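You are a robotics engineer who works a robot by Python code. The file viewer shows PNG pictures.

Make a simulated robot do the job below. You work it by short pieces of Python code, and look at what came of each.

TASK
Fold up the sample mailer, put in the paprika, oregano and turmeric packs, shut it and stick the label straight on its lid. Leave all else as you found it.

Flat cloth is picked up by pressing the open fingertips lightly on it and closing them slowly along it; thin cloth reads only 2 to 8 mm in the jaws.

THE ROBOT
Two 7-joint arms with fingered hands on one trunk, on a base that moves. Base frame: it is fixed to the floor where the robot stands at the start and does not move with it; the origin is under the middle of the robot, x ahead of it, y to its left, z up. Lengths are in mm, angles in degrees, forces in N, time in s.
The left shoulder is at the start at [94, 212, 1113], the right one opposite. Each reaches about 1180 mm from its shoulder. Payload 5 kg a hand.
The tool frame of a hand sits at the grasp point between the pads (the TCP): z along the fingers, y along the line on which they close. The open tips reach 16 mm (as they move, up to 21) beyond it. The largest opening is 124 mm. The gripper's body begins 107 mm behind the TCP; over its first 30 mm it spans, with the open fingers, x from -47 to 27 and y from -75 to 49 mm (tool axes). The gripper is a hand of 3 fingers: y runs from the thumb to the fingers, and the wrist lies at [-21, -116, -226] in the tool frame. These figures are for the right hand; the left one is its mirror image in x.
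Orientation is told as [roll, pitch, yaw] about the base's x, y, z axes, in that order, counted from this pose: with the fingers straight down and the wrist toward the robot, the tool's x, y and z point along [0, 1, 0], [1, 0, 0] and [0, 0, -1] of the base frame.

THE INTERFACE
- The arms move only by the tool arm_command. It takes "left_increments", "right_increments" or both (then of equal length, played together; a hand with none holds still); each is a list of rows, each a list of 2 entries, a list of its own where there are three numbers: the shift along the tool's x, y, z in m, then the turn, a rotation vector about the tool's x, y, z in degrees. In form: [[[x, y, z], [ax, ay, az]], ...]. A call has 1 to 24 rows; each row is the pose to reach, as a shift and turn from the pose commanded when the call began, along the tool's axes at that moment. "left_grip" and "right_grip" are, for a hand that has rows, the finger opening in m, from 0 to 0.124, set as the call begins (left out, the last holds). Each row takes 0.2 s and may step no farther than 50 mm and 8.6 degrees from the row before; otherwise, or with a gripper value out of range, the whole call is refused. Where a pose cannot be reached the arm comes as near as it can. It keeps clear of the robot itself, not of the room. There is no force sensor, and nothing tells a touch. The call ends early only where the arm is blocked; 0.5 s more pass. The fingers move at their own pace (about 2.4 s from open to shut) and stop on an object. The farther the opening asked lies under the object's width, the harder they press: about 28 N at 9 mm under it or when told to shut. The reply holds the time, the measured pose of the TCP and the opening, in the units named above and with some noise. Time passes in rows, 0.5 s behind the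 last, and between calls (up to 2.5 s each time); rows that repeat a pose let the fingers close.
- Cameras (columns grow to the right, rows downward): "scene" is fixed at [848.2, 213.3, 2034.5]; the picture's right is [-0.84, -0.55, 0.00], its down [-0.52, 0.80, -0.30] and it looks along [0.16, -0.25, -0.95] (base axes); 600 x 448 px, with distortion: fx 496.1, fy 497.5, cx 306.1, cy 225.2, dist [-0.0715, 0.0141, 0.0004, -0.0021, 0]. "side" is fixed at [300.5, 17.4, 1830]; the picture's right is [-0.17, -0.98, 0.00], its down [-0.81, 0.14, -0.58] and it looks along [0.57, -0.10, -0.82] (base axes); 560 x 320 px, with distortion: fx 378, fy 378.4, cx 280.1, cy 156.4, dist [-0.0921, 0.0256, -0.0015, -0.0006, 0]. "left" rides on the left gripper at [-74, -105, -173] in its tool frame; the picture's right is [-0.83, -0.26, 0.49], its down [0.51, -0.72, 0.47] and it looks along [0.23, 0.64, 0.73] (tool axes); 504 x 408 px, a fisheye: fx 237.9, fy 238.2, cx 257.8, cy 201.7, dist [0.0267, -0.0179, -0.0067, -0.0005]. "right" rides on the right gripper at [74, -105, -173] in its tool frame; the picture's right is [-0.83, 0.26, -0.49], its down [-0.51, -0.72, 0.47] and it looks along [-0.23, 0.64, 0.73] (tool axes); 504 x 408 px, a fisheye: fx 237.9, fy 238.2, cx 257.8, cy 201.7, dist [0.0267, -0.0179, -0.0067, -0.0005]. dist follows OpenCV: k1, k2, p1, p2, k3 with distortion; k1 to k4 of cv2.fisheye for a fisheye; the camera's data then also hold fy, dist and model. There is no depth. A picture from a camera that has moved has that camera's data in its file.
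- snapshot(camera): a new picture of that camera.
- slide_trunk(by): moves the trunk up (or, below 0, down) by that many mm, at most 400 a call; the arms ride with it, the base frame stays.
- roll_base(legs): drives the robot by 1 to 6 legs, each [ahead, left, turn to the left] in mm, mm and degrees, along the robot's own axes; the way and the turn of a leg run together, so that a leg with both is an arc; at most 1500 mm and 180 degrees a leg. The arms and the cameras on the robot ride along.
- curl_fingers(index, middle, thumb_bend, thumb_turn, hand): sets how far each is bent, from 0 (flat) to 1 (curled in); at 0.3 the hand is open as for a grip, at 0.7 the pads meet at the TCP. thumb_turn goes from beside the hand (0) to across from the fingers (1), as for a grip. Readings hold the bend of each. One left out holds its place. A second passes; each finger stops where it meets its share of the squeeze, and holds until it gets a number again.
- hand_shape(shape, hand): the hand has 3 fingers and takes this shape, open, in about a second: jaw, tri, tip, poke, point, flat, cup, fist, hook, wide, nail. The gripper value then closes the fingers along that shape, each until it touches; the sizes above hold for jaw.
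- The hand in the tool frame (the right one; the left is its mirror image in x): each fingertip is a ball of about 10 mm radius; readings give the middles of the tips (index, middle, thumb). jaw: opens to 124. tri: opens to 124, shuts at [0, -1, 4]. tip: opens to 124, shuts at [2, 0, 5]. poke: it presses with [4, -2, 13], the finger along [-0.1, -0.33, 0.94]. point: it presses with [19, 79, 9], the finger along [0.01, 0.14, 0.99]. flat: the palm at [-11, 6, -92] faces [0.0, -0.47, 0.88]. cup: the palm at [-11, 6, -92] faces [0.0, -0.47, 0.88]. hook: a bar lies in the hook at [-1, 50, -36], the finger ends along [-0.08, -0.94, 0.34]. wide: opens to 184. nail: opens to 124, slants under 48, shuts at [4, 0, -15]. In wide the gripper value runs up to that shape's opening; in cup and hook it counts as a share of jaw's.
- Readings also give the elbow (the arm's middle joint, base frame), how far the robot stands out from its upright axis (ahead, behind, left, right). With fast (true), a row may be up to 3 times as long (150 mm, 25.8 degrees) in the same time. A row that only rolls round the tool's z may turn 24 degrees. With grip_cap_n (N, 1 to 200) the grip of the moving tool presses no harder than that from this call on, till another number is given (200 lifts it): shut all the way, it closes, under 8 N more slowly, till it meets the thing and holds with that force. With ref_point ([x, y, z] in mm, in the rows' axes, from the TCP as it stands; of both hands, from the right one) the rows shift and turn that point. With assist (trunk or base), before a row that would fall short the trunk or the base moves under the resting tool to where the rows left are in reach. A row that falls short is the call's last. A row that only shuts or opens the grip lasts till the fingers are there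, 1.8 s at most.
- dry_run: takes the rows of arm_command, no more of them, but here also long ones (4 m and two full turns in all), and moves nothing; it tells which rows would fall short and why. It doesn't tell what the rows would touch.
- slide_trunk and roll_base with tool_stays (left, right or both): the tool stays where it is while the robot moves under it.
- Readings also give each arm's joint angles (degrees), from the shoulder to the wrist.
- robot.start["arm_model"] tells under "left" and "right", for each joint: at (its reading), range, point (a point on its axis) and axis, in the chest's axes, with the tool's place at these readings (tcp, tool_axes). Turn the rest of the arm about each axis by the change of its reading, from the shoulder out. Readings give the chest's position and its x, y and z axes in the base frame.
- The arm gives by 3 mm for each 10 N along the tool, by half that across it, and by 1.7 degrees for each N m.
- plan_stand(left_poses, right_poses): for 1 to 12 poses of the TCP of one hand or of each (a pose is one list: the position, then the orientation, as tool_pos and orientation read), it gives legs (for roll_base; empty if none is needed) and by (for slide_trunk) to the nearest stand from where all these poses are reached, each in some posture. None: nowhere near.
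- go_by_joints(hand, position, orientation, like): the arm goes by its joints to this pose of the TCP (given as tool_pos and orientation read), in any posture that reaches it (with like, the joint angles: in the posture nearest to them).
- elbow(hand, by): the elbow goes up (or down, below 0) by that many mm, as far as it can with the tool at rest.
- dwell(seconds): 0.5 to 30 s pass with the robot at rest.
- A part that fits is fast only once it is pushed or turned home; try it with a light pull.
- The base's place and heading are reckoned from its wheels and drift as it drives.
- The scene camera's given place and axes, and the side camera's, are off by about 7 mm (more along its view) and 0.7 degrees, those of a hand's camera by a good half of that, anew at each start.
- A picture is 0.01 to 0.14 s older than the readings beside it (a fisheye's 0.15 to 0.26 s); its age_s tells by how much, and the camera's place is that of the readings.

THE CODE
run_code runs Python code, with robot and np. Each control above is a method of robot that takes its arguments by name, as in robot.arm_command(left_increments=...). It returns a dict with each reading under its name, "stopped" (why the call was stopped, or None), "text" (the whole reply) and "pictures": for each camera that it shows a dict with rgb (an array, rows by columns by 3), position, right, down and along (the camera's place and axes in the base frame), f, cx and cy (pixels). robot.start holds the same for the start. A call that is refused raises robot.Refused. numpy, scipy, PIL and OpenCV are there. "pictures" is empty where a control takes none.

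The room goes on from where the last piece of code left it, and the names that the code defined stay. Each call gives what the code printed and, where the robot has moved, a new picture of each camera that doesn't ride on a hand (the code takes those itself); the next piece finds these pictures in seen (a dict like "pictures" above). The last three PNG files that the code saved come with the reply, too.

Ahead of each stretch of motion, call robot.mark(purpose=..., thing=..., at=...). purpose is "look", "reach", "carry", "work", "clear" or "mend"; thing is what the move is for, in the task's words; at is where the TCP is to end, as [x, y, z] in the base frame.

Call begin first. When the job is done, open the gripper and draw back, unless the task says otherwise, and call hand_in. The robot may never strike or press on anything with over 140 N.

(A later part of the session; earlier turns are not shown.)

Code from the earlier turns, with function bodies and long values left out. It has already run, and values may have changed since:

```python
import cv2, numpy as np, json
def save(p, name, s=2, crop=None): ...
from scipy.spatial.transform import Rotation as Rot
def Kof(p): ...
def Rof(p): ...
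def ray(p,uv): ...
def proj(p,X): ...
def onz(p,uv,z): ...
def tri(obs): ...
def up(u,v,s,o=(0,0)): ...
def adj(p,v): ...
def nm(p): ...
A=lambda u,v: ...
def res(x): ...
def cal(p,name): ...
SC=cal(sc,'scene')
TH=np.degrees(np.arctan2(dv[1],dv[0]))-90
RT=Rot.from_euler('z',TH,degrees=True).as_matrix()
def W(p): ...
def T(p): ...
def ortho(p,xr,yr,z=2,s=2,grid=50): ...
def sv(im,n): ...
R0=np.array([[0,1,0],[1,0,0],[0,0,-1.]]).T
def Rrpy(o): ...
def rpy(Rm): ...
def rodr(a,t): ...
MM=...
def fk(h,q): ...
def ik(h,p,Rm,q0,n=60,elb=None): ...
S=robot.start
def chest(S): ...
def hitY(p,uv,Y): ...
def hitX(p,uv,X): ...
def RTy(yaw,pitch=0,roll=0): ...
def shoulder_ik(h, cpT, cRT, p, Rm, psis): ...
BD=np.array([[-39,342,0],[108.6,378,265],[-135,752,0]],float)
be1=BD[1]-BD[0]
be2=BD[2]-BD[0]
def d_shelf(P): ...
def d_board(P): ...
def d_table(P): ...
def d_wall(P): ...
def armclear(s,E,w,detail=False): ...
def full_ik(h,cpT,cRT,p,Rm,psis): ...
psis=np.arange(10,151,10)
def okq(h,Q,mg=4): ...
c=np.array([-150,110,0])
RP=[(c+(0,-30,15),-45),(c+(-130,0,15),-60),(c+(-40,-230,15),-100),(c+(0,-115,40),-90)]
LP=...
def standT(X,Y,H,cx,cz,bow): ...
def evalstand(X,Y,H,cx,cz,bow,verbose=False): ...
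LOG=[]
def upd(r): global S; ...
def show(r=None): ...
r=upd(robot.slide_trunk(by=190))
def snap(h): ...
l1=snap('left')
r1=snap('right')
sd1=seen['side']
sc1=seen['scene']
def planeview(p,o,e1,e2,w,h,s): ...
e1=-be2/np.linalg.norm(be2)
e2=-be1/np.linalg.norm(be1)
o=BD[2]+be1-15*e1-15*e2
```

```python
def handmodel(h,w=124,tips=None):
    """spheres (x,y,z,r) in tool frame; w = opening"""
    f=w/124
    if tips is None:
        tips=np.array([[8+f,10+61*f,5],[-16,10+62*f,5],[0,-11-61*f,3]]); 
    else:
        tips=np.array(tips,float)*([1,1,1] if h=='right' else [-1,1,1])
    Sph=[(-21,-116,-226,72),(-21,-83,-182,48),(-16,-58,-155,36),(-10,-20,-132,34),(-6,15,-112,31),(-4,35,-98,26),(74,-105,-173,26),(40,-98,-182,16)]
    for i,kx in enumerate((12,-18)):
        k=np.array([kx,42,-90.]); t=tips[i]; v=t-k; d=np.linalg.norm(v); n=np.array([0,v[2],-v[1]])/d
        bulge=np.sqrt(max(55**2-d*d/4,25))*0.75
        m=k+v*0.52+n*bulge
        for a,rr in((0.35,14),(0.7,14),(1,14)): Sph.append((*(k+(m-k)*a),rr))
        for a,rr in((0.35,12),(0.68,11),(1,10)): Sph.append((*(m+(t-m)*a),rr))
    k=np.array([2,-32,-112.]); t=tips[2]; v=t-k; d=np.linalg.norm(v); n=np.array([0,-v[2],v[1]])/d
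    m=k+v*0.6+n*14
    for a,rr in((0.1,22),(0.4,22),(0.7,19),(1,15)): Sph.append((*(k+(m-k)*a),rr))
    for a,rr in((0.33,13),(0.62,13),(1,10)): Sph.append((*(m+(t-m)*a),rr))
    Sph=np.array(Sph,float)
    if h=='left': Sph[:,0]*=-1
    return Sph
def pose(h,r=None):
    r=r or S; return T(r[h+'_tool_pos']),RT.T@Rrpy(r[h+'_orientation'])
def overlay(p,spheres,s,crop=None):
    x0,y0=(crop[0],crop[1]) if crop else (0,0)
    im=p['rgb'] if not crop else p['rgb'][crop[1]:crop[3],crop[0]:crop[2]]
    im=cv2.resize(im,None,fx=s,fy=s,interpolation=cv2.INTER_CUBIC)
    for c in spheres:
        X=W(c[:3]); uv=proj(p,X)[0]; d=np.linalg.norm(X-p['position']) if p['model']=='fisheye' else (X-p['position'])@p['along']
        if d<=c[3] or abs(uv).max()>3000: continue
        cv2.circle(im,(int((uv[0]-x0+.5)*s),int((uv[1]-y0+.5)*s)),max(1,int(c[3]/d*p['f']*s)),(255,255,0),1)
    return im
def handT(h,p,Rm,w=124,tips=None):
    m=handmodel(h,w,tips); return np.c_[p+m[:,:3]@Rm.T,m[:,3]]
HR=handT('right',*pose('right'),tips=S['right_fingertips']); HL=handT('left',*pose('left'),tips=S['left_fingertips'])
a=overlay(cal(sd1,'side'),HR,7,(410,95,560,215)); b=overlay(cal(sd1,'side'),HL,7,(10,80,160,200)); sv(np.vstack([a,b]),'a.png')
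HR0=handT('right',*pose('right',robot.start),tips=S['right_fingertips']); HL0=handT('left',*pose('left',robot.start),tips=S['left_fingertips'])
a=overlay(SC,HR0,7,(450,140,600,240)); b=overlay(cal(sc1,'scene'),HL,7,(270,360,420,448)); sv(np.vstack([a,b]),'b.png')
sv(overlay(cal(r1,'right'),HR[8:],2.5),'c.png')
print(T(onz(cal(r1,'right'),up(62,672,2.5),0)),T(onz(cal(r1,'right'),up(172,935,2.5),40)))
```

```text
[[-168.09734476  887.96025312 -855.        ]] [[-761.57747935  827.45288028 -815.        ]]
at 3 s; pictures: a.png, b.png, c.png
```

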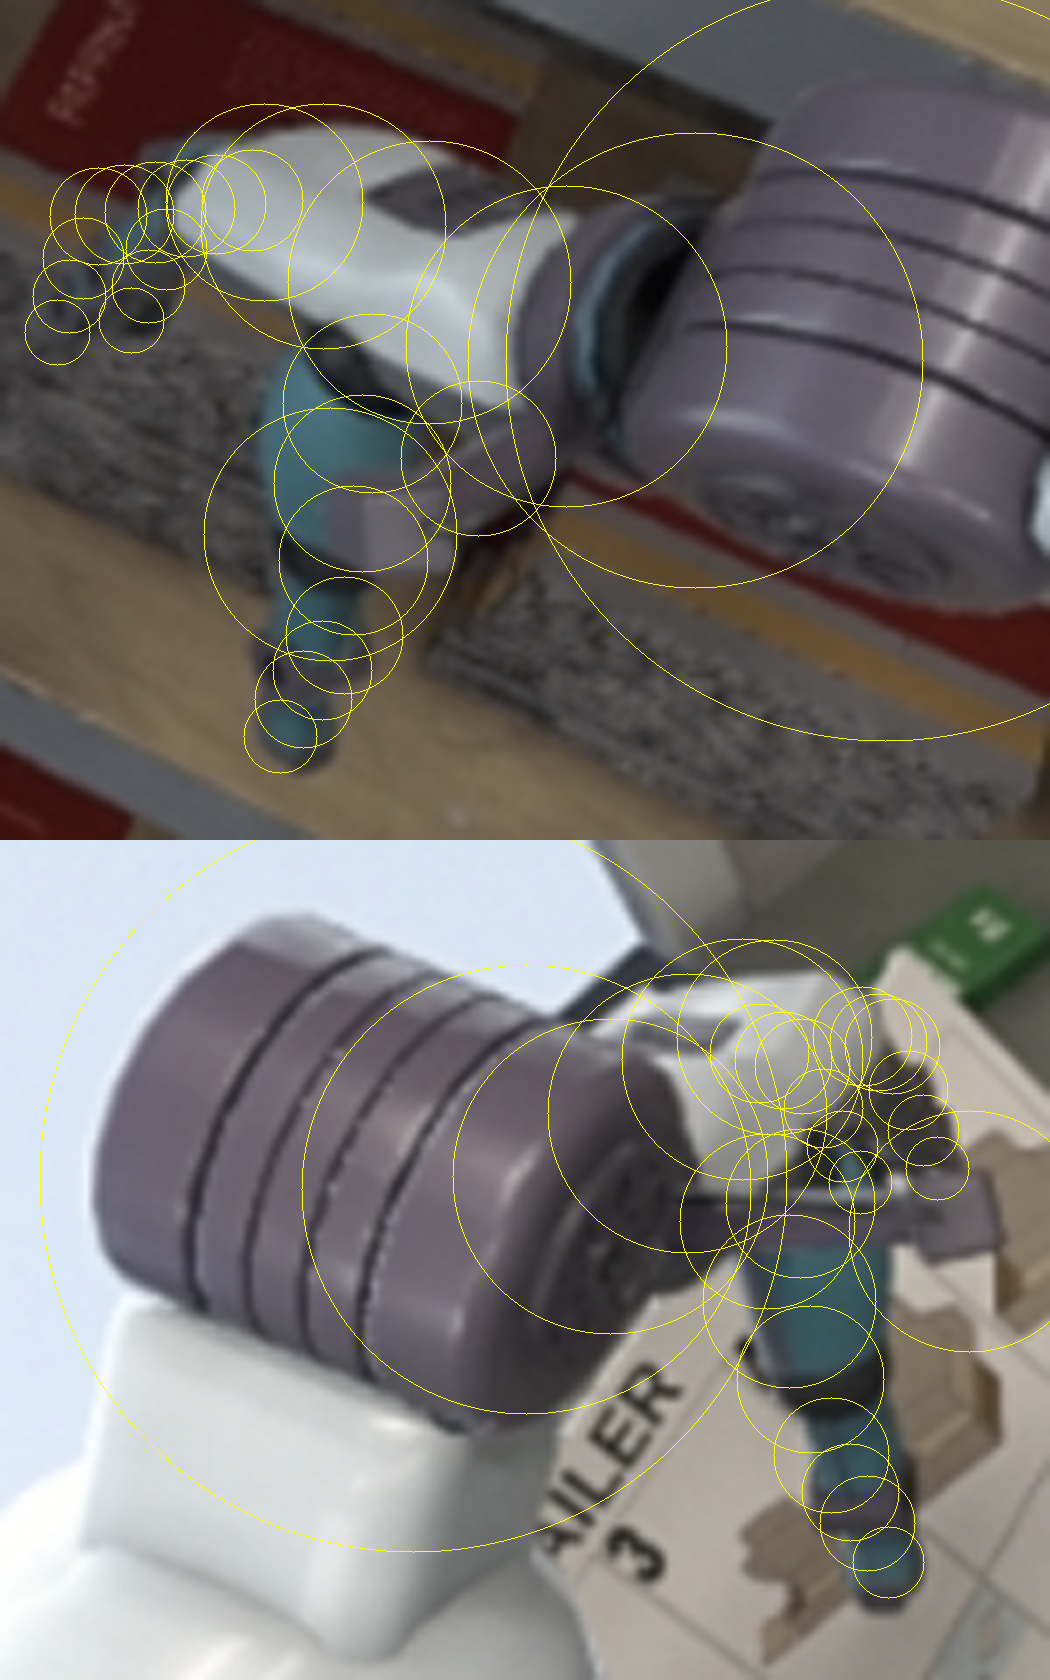

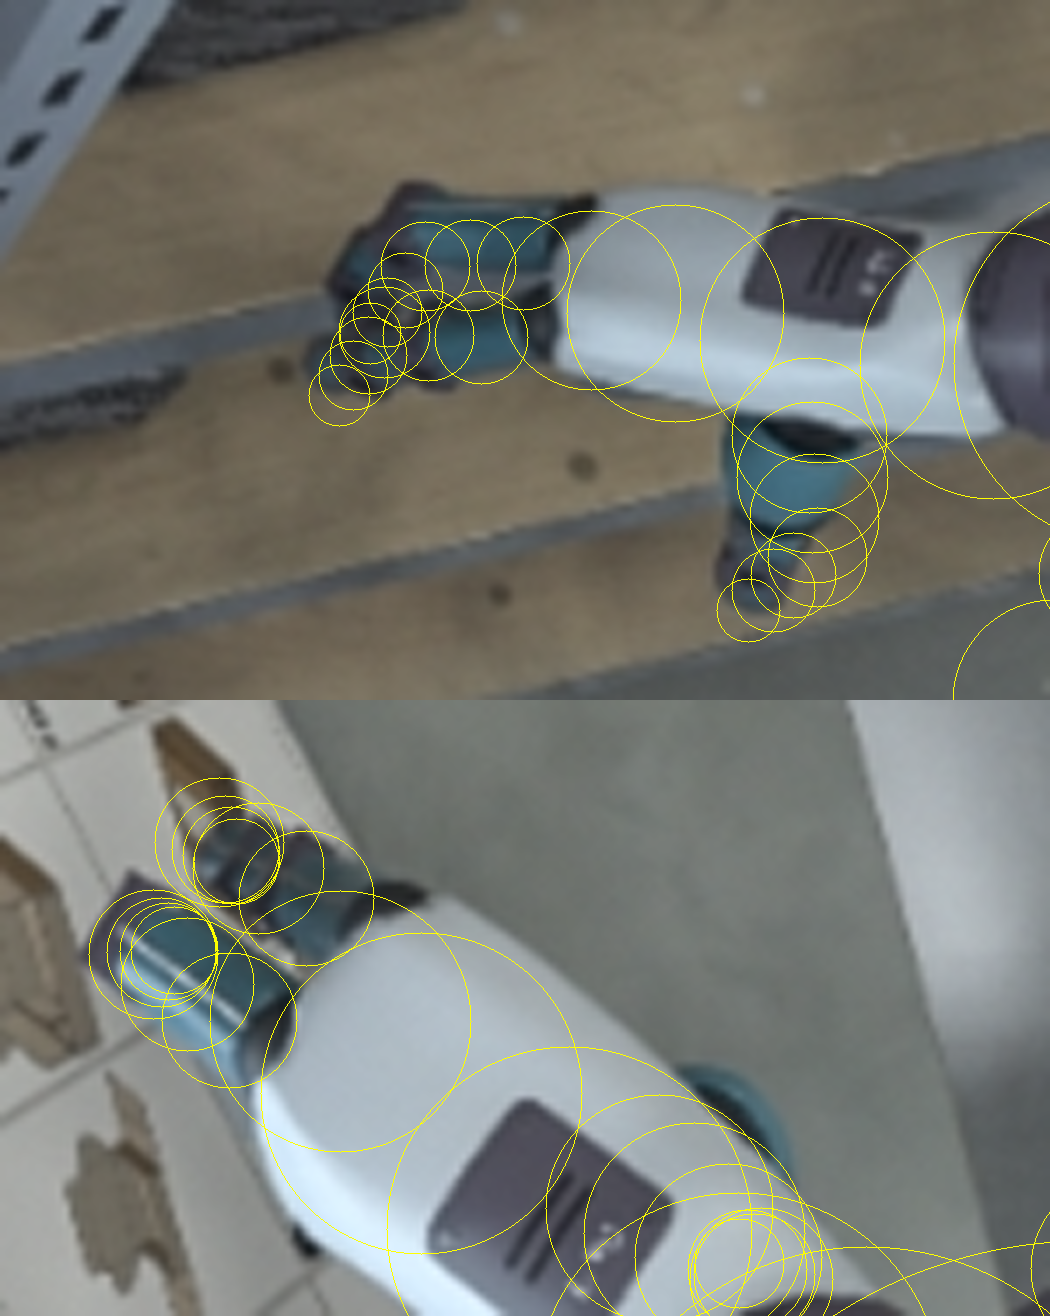

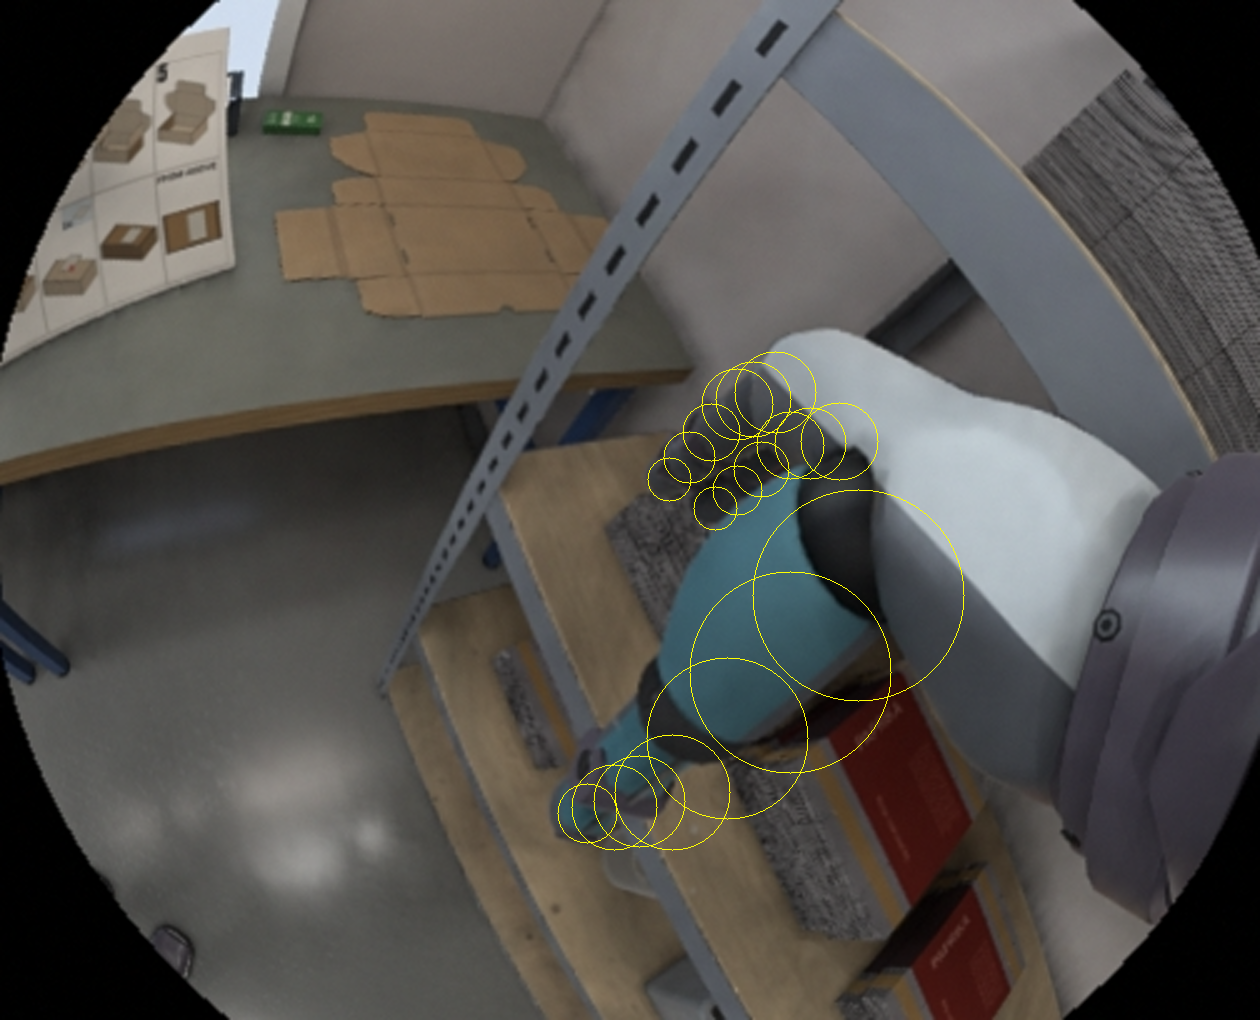

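```python
def handmodel(h,w=124,tips=None):
    f=w/124
    if tips is None: tips=np.array([[8+f,10+61*f,5],[-16,10+62*f,5],[0,-11-61*f,3]])
    else: tips=np.array(tips,float)*([1,1,1] if h=='right' else [-1,1,1])
    Sph=[(-21,-116,-226,66),(-21,-83,-182,40),(-14,-56,-155,36),(-9,-20,-130,35),(-5,15,-110,32),(-4,35,-98,27),(74,-107,-178,24),(40,-98,-182,16)]
    for i,kx in enumerate((14,-18)):
        k=np.array([kx,42,-88.]); t=tips[i]; v=t-k; d=np.linalg.norm(v); n=np.array([0,v[2],-v[1]])/d
        bulge=np.sqrt(max(55**2-d*d/4,25))*0.7
        m=k+v*0.52+n*bulge
        for a,rr in((0.35,14),(0.7,14),(1,14)): Sph.append((*(k+(m-k)*a),rr))
        for a,rr in((0.35,12),(0.68,11),(1,10)): Sph.append((*(m+(t-m)*a),rr))
    k=np.array([2,-30,-112.]); t=tips[2]; v=t-k; d=np.linalg.norm(v); n=np.array([0,-v[2],v[1]])/d
    m=k+v*0.6+n*(5+np.sqrt(max(62**2-d*d/4,0))*0.5)
    for a,rr in((0.1,20),(0.4,21),(0.7,18),(1,13)): Sph.append((*(k+(m-k)*a),rr))
    for a,rr in((0.33,12),(0.62,13),(1,10)): Sph.append((*(m+(t-m)*a),rr))
    Sph=np.array(Sph,float)
    if h=='left': Sph[:,0]*=-1
    return Sph
IDX,MID,THB=13,19,26
def armS(s,E,w):
    t=np.linspace(0,1,9)[:,None]
    return np.c_[np.r_[s+(E-s)*t[:-1],E+(w-E)*t[:-1]],[90,85,80,80,80,80,85,90, 97,97,95,93,92,85,70,52]]
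def envc(Sp,table=True):
    P=Sp[:,:3]; d=dict(shelf=(d_shelf(P)-Sp[:,3]).min(),board=(d_board(P)-Sp[:,3]).min(),wall=(d_wall(P)-Sp[:,3]).min())
    if table: d['table']=(np.hypot(np.maximum(-262+0.033*P[:,1]-P[:,0],0),np.maximum(np.maximum(P[:,2],0),-35-P[:,2]))-Sp[:,3]).min()
    return d
def ssd(A,B): return (np.linalg.norm(A[:,None,:3]-B[None,:,:3],axis=2)-A[:,None,3]-B[None,:,3]).min()
# mailer model: name:(parent, hinge point (flat), outward dir, polygon in flat coordinates)
def mk():
    Pn={'base':(None,None,None,[(-76,-120),(76,-120),(76,120),(-76,120)]),
    'F':('base',(-76,0),(-1,0),[(-76,-118),(-76,118),(-154,118),(-154,-118)]),
    'B':('base',(76,0),(1,0),[(76,-118),(76,118),(154,118),(154,-118)]),
    'lid':('B',(154,0),(1,0),[(154,-110),(154,110),(302,110),(302,-110)]),
    'tuck':('lid',(302,0),(1,0),[(302,-105),(302,105),(360,105),(374,88),(374,-88),(360,-105)])}
    for n,s in(('L',1),('R',-1)):
        Pn['eF'+n]=('F',(0,118*s),(0,s),[(-80,118*s),(-80,190*s),(-135,190*s),(-149,165*s),(-153,118*s)])
        Pn['eB'+n]=('B',(0,118*s),(0,s),[(80,118*s),(80,190*s),(135,190*s),(149,165*s),(153,118*s)])
        Pn['S'+n]=('base',(0,120*s),(0,s),[(-77,120*s),(77,120*s),(77,197*s),(-77,197*s)])
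        Pn['T'+n]=('S'+n,(0,197*s),(0,s),[(-75,197*s),(75,197*s),(75,206*s),(-75,206*s)])
        Pn['I'+n]=('T'+n,(0,206*s),(0,s),[(-73,206*s),(73,206*s),(71,280*s),(-71,280*s)])
        Pn['d'+n]=('lid',(0,110*s),(0,s),[(157,110*s),(165,138*s),(185,158*s),(220,178*s),(272,178*s),(296,110*s)])
    return Pn
PN=mk()
def panelX(box,n):
    if n=='base':
        Rm=Rot.from_euler('z',box.get('yaw',0),degrees=True).as_matrix(); return Rm,np.array([box['c'][0],box['c'][1],box.get('z',1.5)])
    par,hp,od,_=PN[n]; Rp,tp=panelX(box,par); hp=np.array([*hp,0.]); ax=np.cross([*od,0],[0,0,1.])
    Rh=rodr(ax,np.radians(box.get(n,0))); return Rp@Rh,tp+Rp@(hp-Rh@hp)
def ppt(box,n,x,y,z=0):
    Rm,t=panelX(box,n); return Rm@np.array([x,y,z],float)+t
def polys(box): 
    out={}
    for n in PN:
        Rm,t=panelX(box,n); out[n]=np.c_[np.array(PN[n][3],float),np.zeros(len(PN[n][3]))]@Rm.T+t
    return out
def pdist(box,n,Sp):
    Rm,t=panelX(box,n); Lc=(Sp[:,:3]-t)@Rm; pg=np.array(PN[n][3],float); a=pg; b=np.roll(pg,-1,0); e=b-a
    v=Lc[:,None,:2]-a; tt=np.clip((v*e).sum(2)/(e*e).sum(1),0,1); d=np.linalg.norm(v-tt[...,None]*e,axis=2).min(1)
    cr=e[:,0]*v[...,1]-e[:,1]*v[...,0]; ins=(cr>=0).all(1)|(cr<=0).all(1)
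    return np.hypot(np.where(ins,0,d),Lc[:,2])-Sp[:,3]-1.5
def drawbox(p,box,s,crop=None,im=None,col=(0,255,255),only=None):
    x0,y0=(crop[0],crop[1]) if crop else (0,0)
    if im is None: im=overlay(p,[],s,crop)
    for n,pg in polys(box).items():
        if only and n not in only: continue
        for a,b in zip(pg,np.roll(pg,-1,0)):
            uv=proj(p,W(a+(b-a)*np.linspace(0,1,12)[:,None]))
            if abs(uv).max()>2000: continue
            cv2.polylines(im,[(((uv-[x0,y0]+.5)*s)*16).astype(np.int32)],False,col,1,cv2.LINE_AA,4)
    return im
def ori(yaw,pitch=0,roll=0):
    """yaw about vertical; pitch>0 tips the fingers forward (toward tool y); roll>0 leans the wrist to the hand's left"""
    return Rot.from_euler('z',yaw,degrees=True).as_matrix()@Rot.from_euler('x',-roll,degrees=True).as_matrix()@Rot.from_euler('y',-pitch,degrees=True).as_matrix()@R0
def bestarm(h,st,p,Rm,ps=np.arange(0,161,10),other=None,box=None,branch=None):
    o=full_ik(h,*st,np.array(p,float),Rm,ps)
    if o is None: return None
    s,E,w,Q=o; ok=okq(h,Q); out=[]
    for i in range(len(ps)):
        js=[j for j in range(4) if ok[i,j] and (branch is None or j==branch)]
        if not js: continue
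        Sp=armS(s,E[i],w); c=envc(Sp)
        if other is not None: c['other']=ssd(Sp[2:],other)
        if box is not None: c['box']=min(pdist(box,n,Sp).min() for n in('lid','tuck','dL','dR'))
        out.append((ps[i],min(c.values()),min(c,key=c.get),Q[i,js[0]],Sp))
    return out
def rep(h,st,p,Rm,**k):
    o=bestarm(h,st,p,Rm,**k)
    if not o: print(h,np.round(p),'UNREACH'); return
    b=max(o,key=lambda a:a[1])
    print(h,np.round(p),' '.join(f'{a[0]}:{a[1]:.0f}{a[2][0]}' for a in o),b[3].round().astype(int))
ST=standT(-500,850,-55,35.7,1308.9,20.9)
c1=np.array([-150,110,0])
for yaw,roll in((-90,0),(-90,15),(-70,0),(-110,0)):
    print(yaw,roll)
    for c_ in(np.zeros(3),c1): rep('left',ST,c_+(40,40,17),ori(yaw,0,roll))
for p,o in(((-290,200,-10),ori(-45,70)),((-260,200,50),ori(-45,55)),((-190,200,60),ori(-45,40)),((-150,100,17),ori(-90,0,-15)),((-150,150,17),ori(-60,0,0))):
    rep('right',ST,p,o)
```

```text
-90 0
left [40. 40. 17.] 0:8b 10:-3b 20:-12b 30:-25b 40:-36b 50:-44b 60:-47b 70:-46b 80:-37b 90:-24b 100:-16b 110:-7b 120:4b 130:16b 140:29b [ 115    4 -141   47  144  -22  -15]
left [-110  150   17] 0:-34t 10:-30t 20:-60b 30:-89b 40:-88b 50:-93b 60:-88b 70:-90b 80:-76b 90:-41b 100:-6b 110:22b 120:49b 130:72b 140:97b [ 127    8 -142   86   61  -17   75]
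-90 15
left [40. 40. 17.] 0:-22b 10:-29b 20:-35b 30:-40b 40:-44b 50:-46b 60:-47b 70:-47b 80:-45b 90:-42b 100:-38b 110:-32b 120:-25b 130:-17b 140:-8b [ 109    4 -141   34   -6   35  143]
left [-110  150   17] 0:-26t 10:-38b 20:-72b 30:-93b 40:-90b 50:-93b 60:-91b 70:-92b 80:-87b 90:-55b 100:-31b 110:-8b 120:13b 130:35b [ 120   16 -135   82  105  -11   29]
-70 0
left [40. 40. 17.] 0:29b 10:12b 20:-9b 30:-26b 40:-39b 50:-48b 60:-52b 70:-50b 80:-39b 90:-20b 100:-2b 110:12b 120:24b 130:37b 140:51b [ 117    3 -141   52  103  -24   41]
left [-110  150   17] 0:-40t 10:-36t 20:-51b 30:-81b 40:-91b 50:-88b 60:-93b 70:-90b 80:-76b 90:-35b 100:2b 110:38b 120:68b 130:95b 140:120b [ 127    5 -142   88   56  -31   98]
-110 0
left [40. 40. 17.] 0:-2b 10:-9b 20:-15b 30:-20b 40:-24b 50:-26b 60:-27b 70:-27b 80:-25b 90:-22b 100:-17b 110:-11b 120:-4b 130:4b 140:12b [ 110    2 -141   33  -10   37  123]
left [-110  150   17] 0:-19t 10:-27b 20:-61b 30:-89b 40:-90b 50:-92b 60:-87b 70:-88b 80:-73b 90:-44b 100:-15b 110:11b 120:32b 130:55b 140:73b [ 125    9 -143   81  131   -9  -12]
right [-290  200  -10] 0:194s 10:190s 20:185s 30:179s 40:173s 50:167s 60:158s 70:140s 80:117s 90:79s 100:39s 110:5s 120:-22s 130:-41s [   7   -2    8  107  130  -23 -126]
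right [-260  200   50] 0:190t 10:186s 20:180s 30:174s 40:168s 50:159s 60:140s 70:117s 80:77s 90:35s 100:-1s 110:-29s 120:-50s [ 10  -1   4 121  40 -23 -38]
right [-190  200   60] 0:147t 10:157t 20:161s 30:155s 40:142s 50:123s 60:96s 70:53s 80:15s 90:-17s 100:-41s 110:-57s 120:-63s [ 23  17 -16 121  -2 -43  19]
right [-150  100   17] 0:76t 10:86s 20:66s 30:47s 40:29s 50:11s 60:-6s 70:-20s 80:-34s 90:-50s 100:-60s 110:-63s 120:-59s 130:-47s [ 46   4 -13  98  -8 -86  51]
right [-150  150   17] 0:79t 10:94t 20:82s 30:62s 40:42s 50:23s 60:6s 70:-12s 80:-35s 90:-51s 100:-61s 110:-63s 120:-57s 130:-44s [ 46   4 -14 101  -2 -89  19]
at 3 s; pictures: none, as the robot has not moved
```

```python
LP=[((35,60,17),ori(-60)),((-115,170,17),ori(-65)),((-130,50,17),ori(-70,0,0)),((-20,240,20),ori(-90,30)),((-150,100,40),ori(-90))]
RP=[((-290,200,-10),ori(-45,70)),((-190,200,60),ori(-45,40)),((-170,150,17),ori(-80,0,-10)),((-150,230,40),ori(-90)),((-150,260,17),ori(-70))]
def ev(st,verbose=False):
    sc_=[]
    for h,PP,ps in(('left',LP,np.array([100,115])),('right',RP,np.array([20,35]))):
        for p,Rm in PP:
            o=bestarm(h,st,p,Rm,ps)
            if not o or len(o)<2: return [-999]
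            sc_.append(min(a[1] for a in o))
    return sc_
for tr in [(35.7,1308.9,20.9),(15,1375,14)]:
    out=[]
    for X in range(-750,-449,50):
        for Y in range(600,951,50):
            for H in range(-70,-19,10):
                s_=ev(standT(X,Y,H,*tr)); out.append((round(min(s_)),X,Y,H,np.round(s_).astype(int)))
    out.sort(key=lambda a:-a[0]); print(tr)
    for o in out[:10]: print(o)
```

```text
(35.7, 1308.9, 20.9)
(-31, -750, 750, -50, array([ 88,  80, 138, -31, 112, 110,  52,  14,  60,  57]))
(-34, -750, 750, -60, array([ 73,  67, 113, -34,  94, 119,  71,  26,  86,  82]))
(-35, -750, 800, -60, array([ 87,  74, 134, -35, 107, 139, 106,  42, 115, 116]))
(-48, -700, 800, -50, array([ 83,  60, 125, -48,  94, 141,  98,  31,  83,  85]))
(-53, -700, 750, -60, array([ 52,  42,  79, -53,  67, 126,  74,  22,  71,  71]))
(-53, -700, 850, -60, array([ 83,  56, 123, -53,  91, 159, 127,  54, 126, 130]))
(-54, -700, 800, -60, array([ 66,  48,  97, -54,  76, 145, 108,  39, 105, 107]))
(-64, -450, 850, -70, array([-27,  -7,  10, -64,  11, 180, 156,  71,  92, 101]))
(-68, -450, 850, -60, array([-22,  -5,  15, -68,  14, 181, 156,  66,  86,  97]))
(-68, -450, 900, -70, array([-21,  -5,  16, -68,  14, 183, 159,  84,  97, 103]))
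(15, 1375, 14)
(-17, -750, 700, -50, array([ 98, 108, 160, -17, 136,  87,  38,   9,  51,  48]))
(-22, -750, 750, -60, array([ 96, 101, 155, -22, 130, 132,  99,  38, 110, 109]))
(-26, -750, 650, -50, array([ 87, 103, 144, -15, 127,  37,  -4, -26,  17,  14]))
(-32, -700, 700, -50, array([ 77,  80, 126, -32, 107,  99,  40,   5,  38,  38]))
(-33, -700, 650, -60, array([ 56,  66,  97, -33,  87,  68,  18,  -9,  28,  26]))
(-33, -700, 750, -50, array([ 92,  88, 147, -33, 119, 130,  84,  26,  73,  74]))
(-36, -700, 700, -60, array([ 65,  69, 107, -36,  93, 114,  61,  18,  63,  62]))
(-38, -700, 750, -60, array([ 75,  74, 121, -38, 101, 137, 102,  36,  98,  98]))
(-38, -700, 800, -60, array([ 91,  82, 143, -38, 114, 153, 122,  50, 121, 126]))
(-41, -650, 750, -40, array([ 91,  79, 143, -41, 112, 136,  82,  18,  45,  50]))
at 3 s; pictures: none, as the robot has not moved
```

```python
def stnow(r=None):
    cp,cR=chest(r or S); return T(cp),RT.T@Rot.from_matrix(cR).as_matrix()
def spheres_q(h,q,st,w=124,tips=None):
    p,Rm,P,Ax=fk(h,q); P=st[0]+P@st[1].T
    return armS(P[1],P[3],P[5]),handT(h,st[0]+st[1]@p,st[1]@Rm,w,tips)
def fmt(d): return ' '.join(f'{k}:{v:.0f}' for k,v in d.items())
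ST=standT(-715,780,-57,35.7,1308.9,20.9)
pR=np.array([-350,250,30.]); RR=ori(-45,70)
for a in bestarm('right',ST,pR,RR): print(a[0],round(a[1]),a[2],a[3].round())
qL=np.array(S['left_joint angles'])
for t in np.linspace(0,1,5):
    st=standT(-772+57*t,986-206*t,-48.7-8.3*t,35.7,1308.9,20.9)
    A_,H_=spheres_q('left',qL,st); print(t,fmt(envc(A_)),'|',fmt(envc(H_)))
```

```text
0 222 shelf [  10.    5.  -24.  110. -127.  -15.  125.]
10 215 shelf [  14.   12.  -31.  110. -110.  -22.  112.]
20 203 shelf [  18.   18.  -38.  110. -100.  -31.  107.]
30 182 shelf [ 24.  24. -46. 110. -93. -39. 105.]
40 148 shelf [ 31.  29. -55. 110. -88. -47. 105.]
50 93 shelf [ 39.  33. -66. 110. -83. -56. 106.]
60 43 shelf [ 48.  36. -77. 110. -79. -64. 107.]
70 -2 shelf [ 58.  37. -89. 110. -74. -72. 110.]
80 -39 shelf [  67.   36. -101.  110.  -69.  -80.  112.]
90 -68 shelf [  77.   34. -112.  110.  -64.  -88.  116.]
100 -87 shelf [  85.   30. -123.  110.  -59.  -96.  120.]
110 -97 shelf [  92.   25. -132.  110.  -53. -103.  125.]
120 -97 shelf [  98.   20. -141.  110.  -46. -109.  130.]
0.0 shelf:541 board:108 wall:519 table:169 | shelf:443 board:121 wall:464 table:336
0.25 shelf:479 board:67 wall:506 table:169 | shelf:380 board:138 wall:466 table:336
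0.5 shelf:420 board:28 wall:492 table:169 | shelf:321 board:157 wall:468 table:336
0.75 shelf:365 board:19 wall:478 table:169 | shelf:268 board:190 wall:471 table:336
1.0 shelf:317 board:25 wall:466 table:169 | shelf:223 board:243 wall:456 table:336
at 3 s; pictures: none, as the robot has not moved
```

```python
qR=[a for a in bestarm('right',ST,pR,RR) if a[0]==20][0][3]
q0=np.array(S['right_joint angles']); st=stnow()
AL,HL=spheres_q('left',qL,st)
for t in np.linspace(0,1,11):
    q=q0+(qR-q0)*t
    A_,H_=spheres_q('right',q,st); p,Rm,P,_=fk('right',q)
    print(round(t,1),(st[0]+st[1]@p).round(),fmt(envc(A_)),'|',fmt(envc(H_)),round(ssd(np.r_[A_,H_][2:],np.r_[AL,HL])))
p,Rm,_,_=fk('right',qR); pw=W(st[0]+st[1]@p); ow=rpy(RT@st[1]@Rm); print(pw,ow)
```

```text
0.0 [-617.  259.  340.] shelf:114 board:793 wall:561 table:707 | shelf:9 board:625 wall:456 table:445 358
0.1 [-664.  188.  300.] shelf:85 board:793 wall:532 table:707 | shelf:-27 board:674 wall:387 table:460 366
0.2 [-704.  141.  249.] shelf:68 board:793 wall:515 table:703 | shelf:-32 board:710 wall:337 table:468 371
0.3 [-728.  117.  187.] shelf:67 board:793 wall:514 table:682 | shelf:-35 board:725 wall:313 table:465 373
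0.4 [-732.  116.  122.] shelf:82 board:793 wall:529 table:652 | shelf:-32 board:714 wall:314 table:447 372
0.5 [-710.  137.   60.] shelf:112 board:793 wall:559 table:614 | shelf:-29 board:675 wall:340 table:413 367
0.6 [-665.  179.    9.] shelf:156 board:744 wall:603 table:568 | shelf:-14 board:614 wall:387 table:362 359
0.7 [-597.  240.  -25.] shelf:213 board:679 wall:660 table:514 | shelf:8 board:529 wall:455 table:294 348
0.8 [-514.  318.  -36.] shelf:277 board:602 wall:724 table:452 | shelf:95 board:429 wall:542 table:215 335
0.9 [-424.  411.  -18.] shelf:343 board:517 wall:790 table:384 | shelf:198 board:323 wall:644 table:136 318
1.0 [-335.  515.   30.] shelf:414 board:427 wall:861 table:312 | shelf:327 board:232 wall:751 table:98 296
[642.34494422  17.6179345  884.50710938] [ 4.29430330e-02 -6.99530487e+01  1.19568424e+01]
at 3 s; pictures: none, as the robot has not moved
```

```python
def jpath(h,q0,q1,st,other=None,w=124):
    m={}
    dev=0
    pa=fk(h,q0)[0]; pb=fk(h,q1)[0]
    for t in np.linspace(0,1,21):
        q=q0+(q1-q0)*t; A_,H_=spheres_q(h,q,st,w); c=envc(np.r_[A_,H_])
        if other is not None: c['other']=ssd(np.r_[A_,H_][2:],other)
        for k in c: m[k]=min(m.get(k,1e9),c[k])
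        p=fk(h,q)[0]; u=(pb-pa)/np.linalg.norm(pb-pa+1e-6); dev=max(dev,np.linalg.norm(np.cross(p-pa,u)))
    return fmt(m)+f' dev {dev:.0f}'
OTH=np.r_[AL,HL]
for d in [(0,0,0),(40,100,0),(80,160,0),(120,200,-50)]:
    p0,Rm0=pose('right'); q1,e=ik('right',st[1].T@(p0+d-st[0]),st[1].T@Rm0,q0)
    for pt in(70,45,20):
        for ps in(20,40):
            o=bestarm('right',ST,np.array([-350,250,60.]),ori(-45,pt),np.array([ps]))
            if o: print(d,q1.round(),pt,ps,o[0][3].round(),jpath('right',q1,o[0][3],st,OTH))
```

```text
(0, 0, 0) [  2. 121.  19. 120.  84. -46.  53.] 70 20 [ 19.  18. -38. 113. -93. -30. 100.] shelf:-32 board:246 wall:327 table:98 other:275 dev 302
(0, 0, 0) [  2. 121.  19. 120.  84. -46.  53.] 70 40 [ 32.  30. -55. 113. -84. -47. 100.] shelf:-32 board:246 wall:319 table:98 other:275 dev 327
(0, 0, 0) [  2. 121.  19. 120.  84. -46.  53.] 45 20 [ 24.  17. -36. 124. -31. -45.  43.] shelf:-22 board:223 wall:394 table:92 other:261 dev 279
(0, 0, 0) [  2. 121.  19. 120.  84. -46.  53.] 45 40 [ 36.  30. -52. 124. -35. -55.  63.] shelf:-27 board:223 wall:381 table:94 other:261 dev 288
(0, 0, 0) [  2. 121.  19. 120.  84. -46.  53.] 20 20 [ 34.  13. -34. 124.  -6. -76.  27.] shelf:-19 board:203 wall:400 table:71 other:252 dev 277
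(0, 0, 0) [  2. 121.  19. 120.  84. -46.  53.] 20 40 [ 46.  26. -48. 124.  -2. -78.  46.] shelf:-23 board:203 wall:395 table:74 other:252 dev 269
(40, 100, 0) [  1. 128.  23. 131.  79. -48.  71.] 70 20 [ 19.  18. -38. 113. -93. -30. 100.] shelf:-23 board:246 wall:367 table:98 other:275 dev 299
(40, 100, 0) [  1. 128.  23. 131.  79. -48.  71.] 70 40 [ 32.  30. -55. 113. -84. -47. 100.] shelf:-27 board:246 wall:353 table:98 other:275 dev 328
(40, 100, 0) [  1. 128.  23. 131.  79. -48.  71.] 45 20 [ 24.  17. -36. 124. -31. -45.  43.] shelf:-9 board:223 wall:438 table:99 other:261 dev 270
(40, 100, 0) [  1. 128.  23. 131.  79. -48.  71.] 45 40 [ 36.  30. -52. 124. -35. -55.  63.] shelf:-14 board:223 wall:419 table:101 other:261 dev 284
(40, 100, 0) [  1. 128.  23. 131.  79. -48.  71.] 20 20 [ 34.  13. -34. 124.  -6. -76.  27.] shelf:-7 board:203 wall:440 table:74 other:252 dev 276
(40, 100, 0) [  1. 128.  23. 131.  79. -48.  71.] 20 40 [ 46.  26. -48. 124.  -2. -78.  46.] shelf:-14 board:203 wall:433 table:74 other:252 dev 272
(80, 160, 0) [ -2. 135.  29. 134.  78. -48.  83.] 70 20 [ 19.  18. -38. 113. -93. -30. 100.] shelf:-14 board:246 wall:373 table:98 other:275 dev 332
(80, 160, 0) [ -2. 135.  29. 134.  78. -48.  83.] 70 40 [ 32.  30. -55. 113. -84. -47. 100.] shelf:-27 board:246 wall:355 table:98 other:275 dev 363
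(80, 160, 0) [ -2. 135.  29. 134.  78. -48.  83.] 45 20 [ 24.  17. -36. 124. -31. -45.  43.] shelf:-5 board:223 wall:442 table:102 other:261 dev 299
(80, 160, 0) [ -2. 135.  29. 134.  78. -48.  83.] 45 40 [ 36.  30. -52. 124. -35. -55.  63.] shelf:-14 board:223 wall:421 table:104 other:261 dev 316
(80, 160, 0) [ -2. 135.  29. 134.  78. -48.  83.] 20 20 [ 34.  13. -34. 124.  -6. -76.  27.] shelf:-7 board:203 wall:440 table:74 other:252 dev 310
(80, 160, 0) [ -2. 135.  29. 134.  78. -48.  83.] 20 40 [ 46.  26. -48. 124.  -2. -78.  46.] shelf:-12 board:203 wall:435 table:74 other:252 dev 307
(120, 200, -50) [-11. 142.  34. 136.  69. -49.  98.] 70 20 [ 19.  18. -38. 113. -93. -30. 100.] shelf:-14 board:246 wall:378 table:98 other:260 dev 354
(120, 200, -50) [-11. 142.  34. 136.  69. -49.  98.] 70 40 [ 32.  30. -55. 113. -84. -47. 100.] shelf:-25 board:246 wall:357 table:98 other:260 dev 385
(120, 200, -50) [-11. 142.  34. 136.  69. -49.  98.] 45 20 [ 24.  17. -36. 124. -31. -45.  43.] shelf:-10 board:223 wall:437 table:104 other:260 dev 327
(120, 200, -50) [-11. 142.  34. 136.  69. -49.  98.] 45 40 [ 36.  30. -52. 124. -35. -55.  63.] shelf:-14 board:223 wall:416 table:104 other:260 dev 343
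(120, 200, -50) [-11. 142.  34. 136.  69. -49.  98.] 20 20 [ 34.  13. -34. 124.  -6. -76.  27.] shelf:-14 board:203 wall:428 table:74 other:252 dev 345
(120, 200, -50) [-11. 142.  34. 136.  69. -49.  98.] 20 40 [ 46.  26. -48. 124.  -2. -78.  46.] shelf:-14 board:203 wall:423 table:74 other:252 dev 342
at 3 s; pictures: none, as the robot has not moved
```

```python
from scipy.spatial.transform import Slerp, RotationSpline
from scipy.interpolate import PchipInterpolator
CMD={}
def resync(*hs):
    for h in hs or('left','right'): CMD[h]=pose(h)
resync()
def rdist(A_,B_): return np.degrees(Rot.from_matrix(A_.T@B_).magnitude())
def path(wps,n=None,v=38,wv=6.5,ease=True):
    """smooth path through waypoints [(p,R),...] (first = start); returns n poses"""
    P=np.array([w[0] for w in wps],float); Rs=[w[1] for w in wps]
    d=[max(np.linalg.norm(P[i+1]-P[i])/v,rdist(Rs[i],Rs[i+1])/wv,1e-3) for i in range(len(P)-1)]
    s=np.r_[0,np.cumsum(d)]
    if n is None: n=max(2,int(np.ceil(s[-1]*(1.2 if ease else 1)))+(1 if ease else 0))
    t=np.arange(1,n+1)/n
    if ease: t=t-0.25*np.sin(2*np.pi*t)/(2*np.pi)*(1) if n>2 else t
    t=np.clip(t*s[-1],0,s[-1])
    Pp=PchipInterpolator(s,P)(t); Rr=Slerp(s,Rot.from_matrix(Rs))(t).as_matrix()
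    return list(zip(Pp,Rr))
def incs(h,poses):
    p0,Rm0=CMD[h]
    return [[(Rm0.T@(np.array(p,float)-p0)/1000).round(5).tolist(),np.degrees(Rot.from_matrix(Rm0.T@Rm).as_rotvec()).round(3).tolist()] for p,Rm in poses]
def pad(L_,R_):
    if L_ and R_:
        n=max(len(L_),len(R_)); L_=L_+[L_[-1]]*(n-len(L_)); R_=R_+[R_[-1]]*(n-len(R_))
    return L_,R_
def sim(L_=None,R_=None,box=None,skip=(),wl=None,wr=None,every=False,q=None,st=None):
    """predict joints by least-change IK and report the least clearances"""
    L_,R_=pad(L_,R_); st=st or stnow(); q=dict(q) if q else {h:np.array(S[h+'_joint angles']) for h in('left','right')}
    m={}; n=len(L_ or R_); out=[]
    for i in range(n):
        Sp={}; c={}
        for h,PP,w in(('left',L_,wl),('right',R_,wr)):
            if PP:
                q[h],e=ik(h,st[1].T@(PP[i][0]-st[0]),st[1].T@PP[i][1],q[h])
                c[h[0]+'.err']=-e
                rg=MM[h]['rng']; c[h[0]+'.lim']=min((q[h]-rg[:,0]).min(),(rg[:,1]-q[h]).min())
            tips=S[h+'_fingertips'] if w is None else (w if np.ndim(w) else None)
            A_,H_=spheres_q(h,q[h],st,w if (w is not None and not np.ndim(w)) else 124,tips); Sp[h]=np.r_[A_,H_]
            if PP:
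                for k,v in envc(Sp[h]).items(): c[h[0]+'.'+k]=v
                if box is not None:
                    b=box[i] if isinstance(box,list) else box
                    for nme in PN:
                        v=pdist(b,nme,Sp[h]).min()
                        if v<25 and nme not in skip: c[h[0]+'.'+nme]=v
        c['arms']=ssd(Sp['left'][3:],Sp['right'][3:])
        if every: print(i,fmt({k:v for k,v in c.items() if v<60 and not(k.endswith('err') and v>-1)}))
        for k,v in c.items():
            if k not in m or v<m[k][0]: m[k]=(v,i)
    print(n,'rows |',' '.join(f'{k}:{v[0]:.0f}@{v[1]}' for k,v in m.items() if v[0]<120 and not(k.endswith('err') and v[0]>-1)))
    print('  q',{h:q[h].round().astype(int).tolist() for h in q}); return q
def dry(L_=None,R_=None):
    L_,R_=pad(L_,R_); kw={}
    for h,PP in(('left',L_),('right',R_)):
        if PP:
            if len(PP)>24: PP=[PP[int(round(i))] for i in np.linspace(0,len(PP)-1,24)]
            kw[h+'_increments']=incs(h,PP)
    t=robot.dry_run(**kw)['text']; print('  dry:',' / '.join(l for l in t.split('\n') if 'fingertips' not in l)); return t
def go(L_=None,R_=None,lg=None,rg=None,quiet=False,**extra):
    L_,R_=pad(L_,R_); n=len(L_ or R_); k=int(np.ceil(n/24)); b=np.linspace(0,n,k+1).round().astype(int)
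    for i0,i1 in zip(b[:-1],b[1:]):
        kw=dict(extra)
        for h,PP,g in(('left',L_,lg),('right',R_,rg)):
            if PP:
                kw[h+'_increments']=incs(h,PP[i0:i1])
                if g is not None and i0==0: kw[h+'_grip']=g/1000
        r=upd(robot.arm_command(**kw))
        for h,PP in(('left',L_),('right',R_)):
            if PP: CMD[h]=(np.array(PP[i1-1][0],float),PP[i1-1][1])
        if r['stopped']: print('STOPPED',r['stopped']); print(r['text']); break
    if not quiet: show(); err()
    return r
def err():
    for h in CMD:
        p,Rm=pose(h); print(' ',h,'meas-cmd',(p-CMD[h][0]).round(1),np.degrees(Rot.from_matrix(Rm@CMD[h][1].T).as_rotvec()).round(1),'tips',np.round(S[h+'_fingertips']).astype(int).tolist())
def mark(purpose,thing,at): robot.mark(purpose=purpose,thing=thing,at=W(at).round().tolist())
PR=path([CMD['right'],((-390,480,170),ori(-42,10))])
sim(None,PR); dry(None,PR)
mark('reach','sample mailer',(-350,250,30))
go(None,PR,rg=0); print(S['text'])
```

```text
13 rows | r.lim:2@10 r.shelf:23@0
  q {'left': [81, 32, -27, 103, 40, -107, 31], 'right': [-44, 145, 51, 130, 37, -64, 109]}
  dry: every row is in reach
t 6.1 stopped: None base [-1.3, 1.3, 0.2]
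left T [-85.8 546.8 353.2] [  0.   -0.2 -48.9] w 123.6 jaw q [  80   32  -27  103   40 -107   31] elb [-150.  964.  267.]
right T [-389.9  479.7  171.5] [ -0.1 -10.  -41.8] w 69.7 jaw q [-47 143  55 130  37 -65 106] elb [-846.  349.  577.]
  left meas-cmd [-2.2  1.7  2.7] [-0.2 -0.1  0. ] tips [[-9, 70, 3], [16, 72, 4], [0, -72, 1]]
  right meas-cmd [ 0.1 -0.3  1.5] [-0.1  0.1  0.2] tips [[8, 64, 6], [-15, 26, 4], [1, -40, 5]]
clock: 6.1
left_tool_pos: [782.6, 226.0, 1208.2]
left_orientation: [0.0, -0.2, -0.2]
left_grip_width: 123.6
left_shape: jaw
left_bend: [0.3, 0.3, 0.3, 0.97]
left_fingertips: [[-8.8, 70.3, 3.1], [16.0, 72.2, 4.4], [-0.2, -71.7, 1.3]]
left_joint angles: [80.4, 31.9, -26.7, 103.2, 39.7, -107.3, 31.1]
left_elbow: [426.6, 452.9, 1121.9]
right_tool_pos: [632.4, -46.8, 1026.5]
right_orientation: [-0.1, -10.0, 6.9]
right_grip_width: 69.7
right_shape: jaw
right_bend: [0.33, 0.59, 0.5, 1.0]
right_fingertips: [[7.6, 64.2, 6.0], [-14.7, 26.5, 4.3], [0.7, -39.7, 4.7]]
right_joint angles: [-47.3, 143.1, 54.6, 130.2, 37.1, -65.4, 105.6]
right_elbow: [429.5, -475.5, 1432.0]
right joints allow a turn about the tool's z of: [30.0, -60.0]
trunk travel left (down, up): [-492.0, 71.0]
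robot x, y, heading: [-1.3, 1.3, 0.2]
stands out: [879.0, 260.0, 544.0, 568.0]
chest position: [34.7, -1.1, 1308.9]
chest axes: [[0.9346, 0.0001, -0.3557], [0.0001, 1.0, 0.0004], [0.3557, -0.0004, 0.9346]]
at 7 s; pictures: scene, side
```

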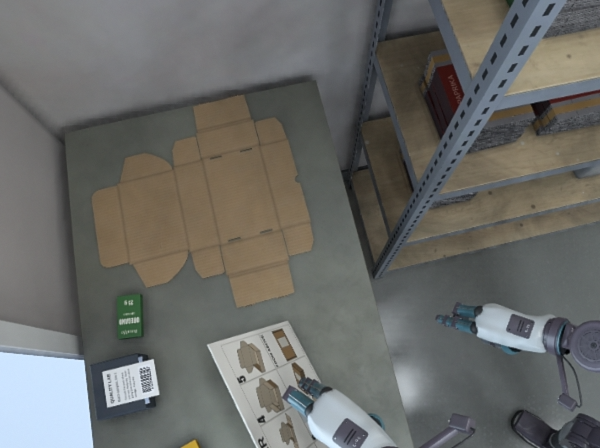

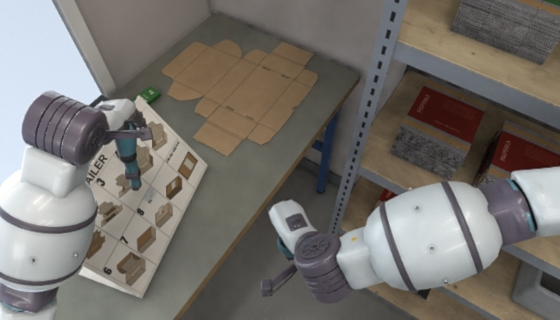

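```python
st=stnow(); q0=np.array(S['right_joint angles']); qL=np.array(S['left_joint angles'])
OTH=np.r_[spheres_q('left',qL,st)]
def jeval(h,q0,q1,st,n=9):
    pa=fk(h,q0)[0]; pb=fk(h,q1)[0]; u=(pb-pa)/np.linalg.norm(pb-pa+1e-6); dev=0; cl=1e9; sink=0; ln=0; pp=pa
    for t in np.linspace(0,1,n):
        q=q0+(q1-q0)*t; A_,H_=spheres_q(h,q,st); cl=min(cl,*envc(np.r_[A_,H_]).values())
        p=fk(h,q)[0]; dev=max(dev,np.linalg.norm(np.cross(p-pa,u))); ln+=np.linalg.norm(p-pp); pp=p
        sink=max(sink,min((st[1]@pa)[2],(st[1]@pb)[2])-(st[1]@p)[2])
    return cl,dev,sink,ln
qR=bestarm('right',ST,np.array([-350,250,50.]),ori(-45,55),np.array([20]))[0][3]; print(qR.round())
def cost(v,verbose=False):
    a=jeval('right',q0,v,st); b=jeval('right',v,qR,st); rg=MM['right']['rng']
    if verbose: print(np.round(a),np.round(b))
    return a[3]+b[3]+20*max(0,75-min(a[0],b[0]))+20*max(0,max(a[1],b[1])-160)+20*max(0,max(a[2],b[2])-30)+0.02*((v-(q0+qR)/2)**2).sum()+50*np.maximum(0,np.maximum(rg[:,0]+8-v,v-rg[:,1]+8)).sum()+20*max(0,v[1]-80)
from scipy.optimize import minimize
o=minimize(cost,np.array([0,75,0,134,10,-60,60.]),method='Nelder-Mead',options=dict(maxfev=700,initial_simplex=np.array([0,75,0,134,10,-60,60.])+np.r_[np.zeros((1,7)),np.diag([15,-15,-15,-5,-25,-20,25])]))
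via=o.x; print(via.round(),cost(via,True)); p,Rm,_,_=fk('right',via); print((st[0]+st[1]@p).round(),rpy(st[1]@Rm).round())
print(jeval('right',q0,qR,st))
```

```text
[ 20.  18. -37. 120. -52. -34.  61.]
[ 72. 107.   0. 362.] [107.  97.  23. 368.]
[ -1.  80.  -3. 136.   3.  -9.  89.] 834.8695607126176
[-580.  435.  176.] [ 28. -34. -34.]
(np.float64(-14.0), np.float64(458.18069104634696), np.float64(86.80717914614684), np.float64(1182.3952452366034))
at 7 s; pictures: none, as the robot has not moved
```

```python
def goq(h,q):
    st=stnow(); p,Rm,_,_=fk(h,q); pT=st[0]+st[1]@p; RTm=st[1]@Rm
    r=upd(robot.go_by_joints(hand=h,position=W(pT).round(1).tolist(),orientation=rpy(RT@RTm).round(2).tolist(),like=np.round(q,1).tolist()))
    CMD[h]=(pT,RTm); show(); err(); return r
via[5]=-14
print(jeval('right',q0,via,st),jeval('right',via,qR,st))
goq('right',via)
print(jeval('right',np.array(S['right_joint angles']),qR,st))
if jeval('right',np.array(S['right_joint angles']),qR,st)[0]>50: goq('right',qR)
```

```text
(np.float64(71.9615198894335), np.float64(99.94631243417334), np.float64(5.684341886080802e-14), np.float64(368.10273837420436)) (np.float64(106.75188641642451), np.float64(94.570454112478), np.float64(25.29069684563848), np.float64(371.40195055801007))
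t 13.0 stopped: None base [-1.1, 1.3, 0.2]
left T [-84.7 546.2 352.9] [ -0.   -0.1 -48.9] w 123.6 jaw q [  80   32  -27  103   40 -107   31] elb [-150.  964.  267.]
right T [-584.2  417.1  165.7] [ 26.6 -32.9 -36.8] w 3.5 jaw q [ -1  79  -3 136   5 -14  86] elb [-1249.   498.   350.]
  left meas-cmd [-1.1  1.1  2.4] [-0.1 -0.1  0. ] tips [[-9, 70, 3], [16, 72, 4], [0, -72, 1]]
  right meas-cmd [ 0.1 -0.2 -1.5] [ 0.2 -0.   0.1] tips [[8, 26, 4], [-15, 5, 6], [0, -7, 2]]
(np.float64(106.75188641642451), np.float64(93.81010620083752), np.float64(27.39050555633861), np.float64(369.4882325631167))
t 16.3 stopped: None base [-1.1, 1.3, 0.2]
left T [-84.9 546.3 353.1] [ -0.   -0.1 -48.9] w 123.6 jaw q [  80   32  -27  103   40 -107   31] elb [-150.  964.  267.]
right T [-334.   515.    55.6] [ -0.2 -55.4 -36.4] w 0.0 jaw q [ 45  36 -67 120 -54 -58  86] elb [-970.  506.   81.]
  left meas-cmd [-1.3  1.1  2.6] [-0.1 -0.1  0. ] tips [[-9, 70, 3], [16, 72, 4], [0, -72, 1]]
  right meas-cmd [-0.  -0.2 -0.2] [-0.1 -0.1  0.1] tips [[4, 9, 4], [-16, 3, 3], [-2, -4, 2]]
at 16 s; pictures: scene, side
```

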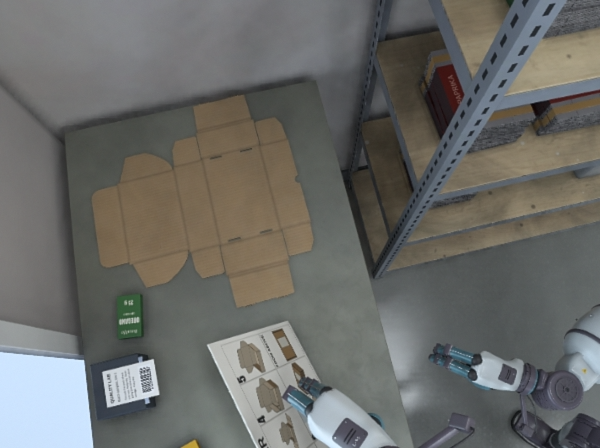

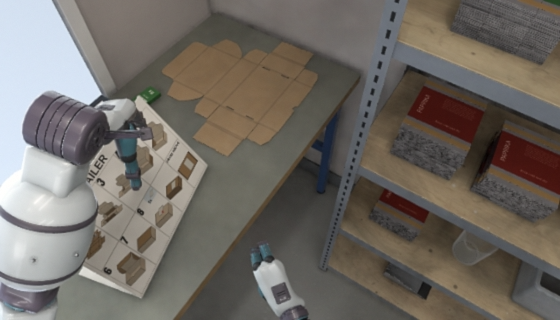

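```python
r2=snap('right'); l2=snap('left'); sc2=seen['scene']; sd2=seen['side']; S2=S
st=stnow(); 
b=np.array(S['robot x, y, heading']); tgt=W([-715,780,0])[:2]; d=Rot.from_euler('z',-b[2],degrees=True).apply([*(tgt-b[:2]),0])[:2]; turn=TH-57-b[2]
print(d,turn)
qRn=np.array(S['right_joint angles'])
for t in np.linspace(0,1,3):
    s_=standT(-772+57*t,986-206*t,-48.7-8.3*t,35,1308.9,20.9)
    print(fmt(envc(np.r_[spheres_q('right',qRn,s_)])))
mark('reach','sample mailer',(35,60,17))
r=upd(robot.roll_base(legs=[[round(d[0]),round(d[1]),round(turn,1)]])); resync(); show(); print(T([*S['robot x, y, heading'][:2],855]),S['robot x, y, heading'][2]-TH)
r3=snap('right'); l3=snap('left')
save(r2,'a.png',2); save(r3,'b.png',2.5); save(l3,'c.png',2.5)
```

```text
[192.98941241 -94.98053818] -8.482194851974452
shelf:228 board:227 wall:675 table:108
shelf:141 board:263 wall:588 table:109
shelf:55 board:304 wall:484 table:112
t 18.6 stopped: None base [183.5, -105.3, -8.7]
left T [-116.6  239.5  353.9] [ -0.1   0.1 -57.3] w 123.6 jaw q [  80   32  -27  103   40 -107   31] elb [-120.  659.  264.]
right T [-367.7  245.    56.8] [ -0.2 -55.2 -44.9] w 0.0 jaw q [ 45  36 -67 120 -54 -58  86] elb [-995.  329.   83.]
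[-729.99137004  778.44165503    0.        ] -57.41780514802555
at 19 s; pictures: scene, side, a.png, b.png, c.png
```

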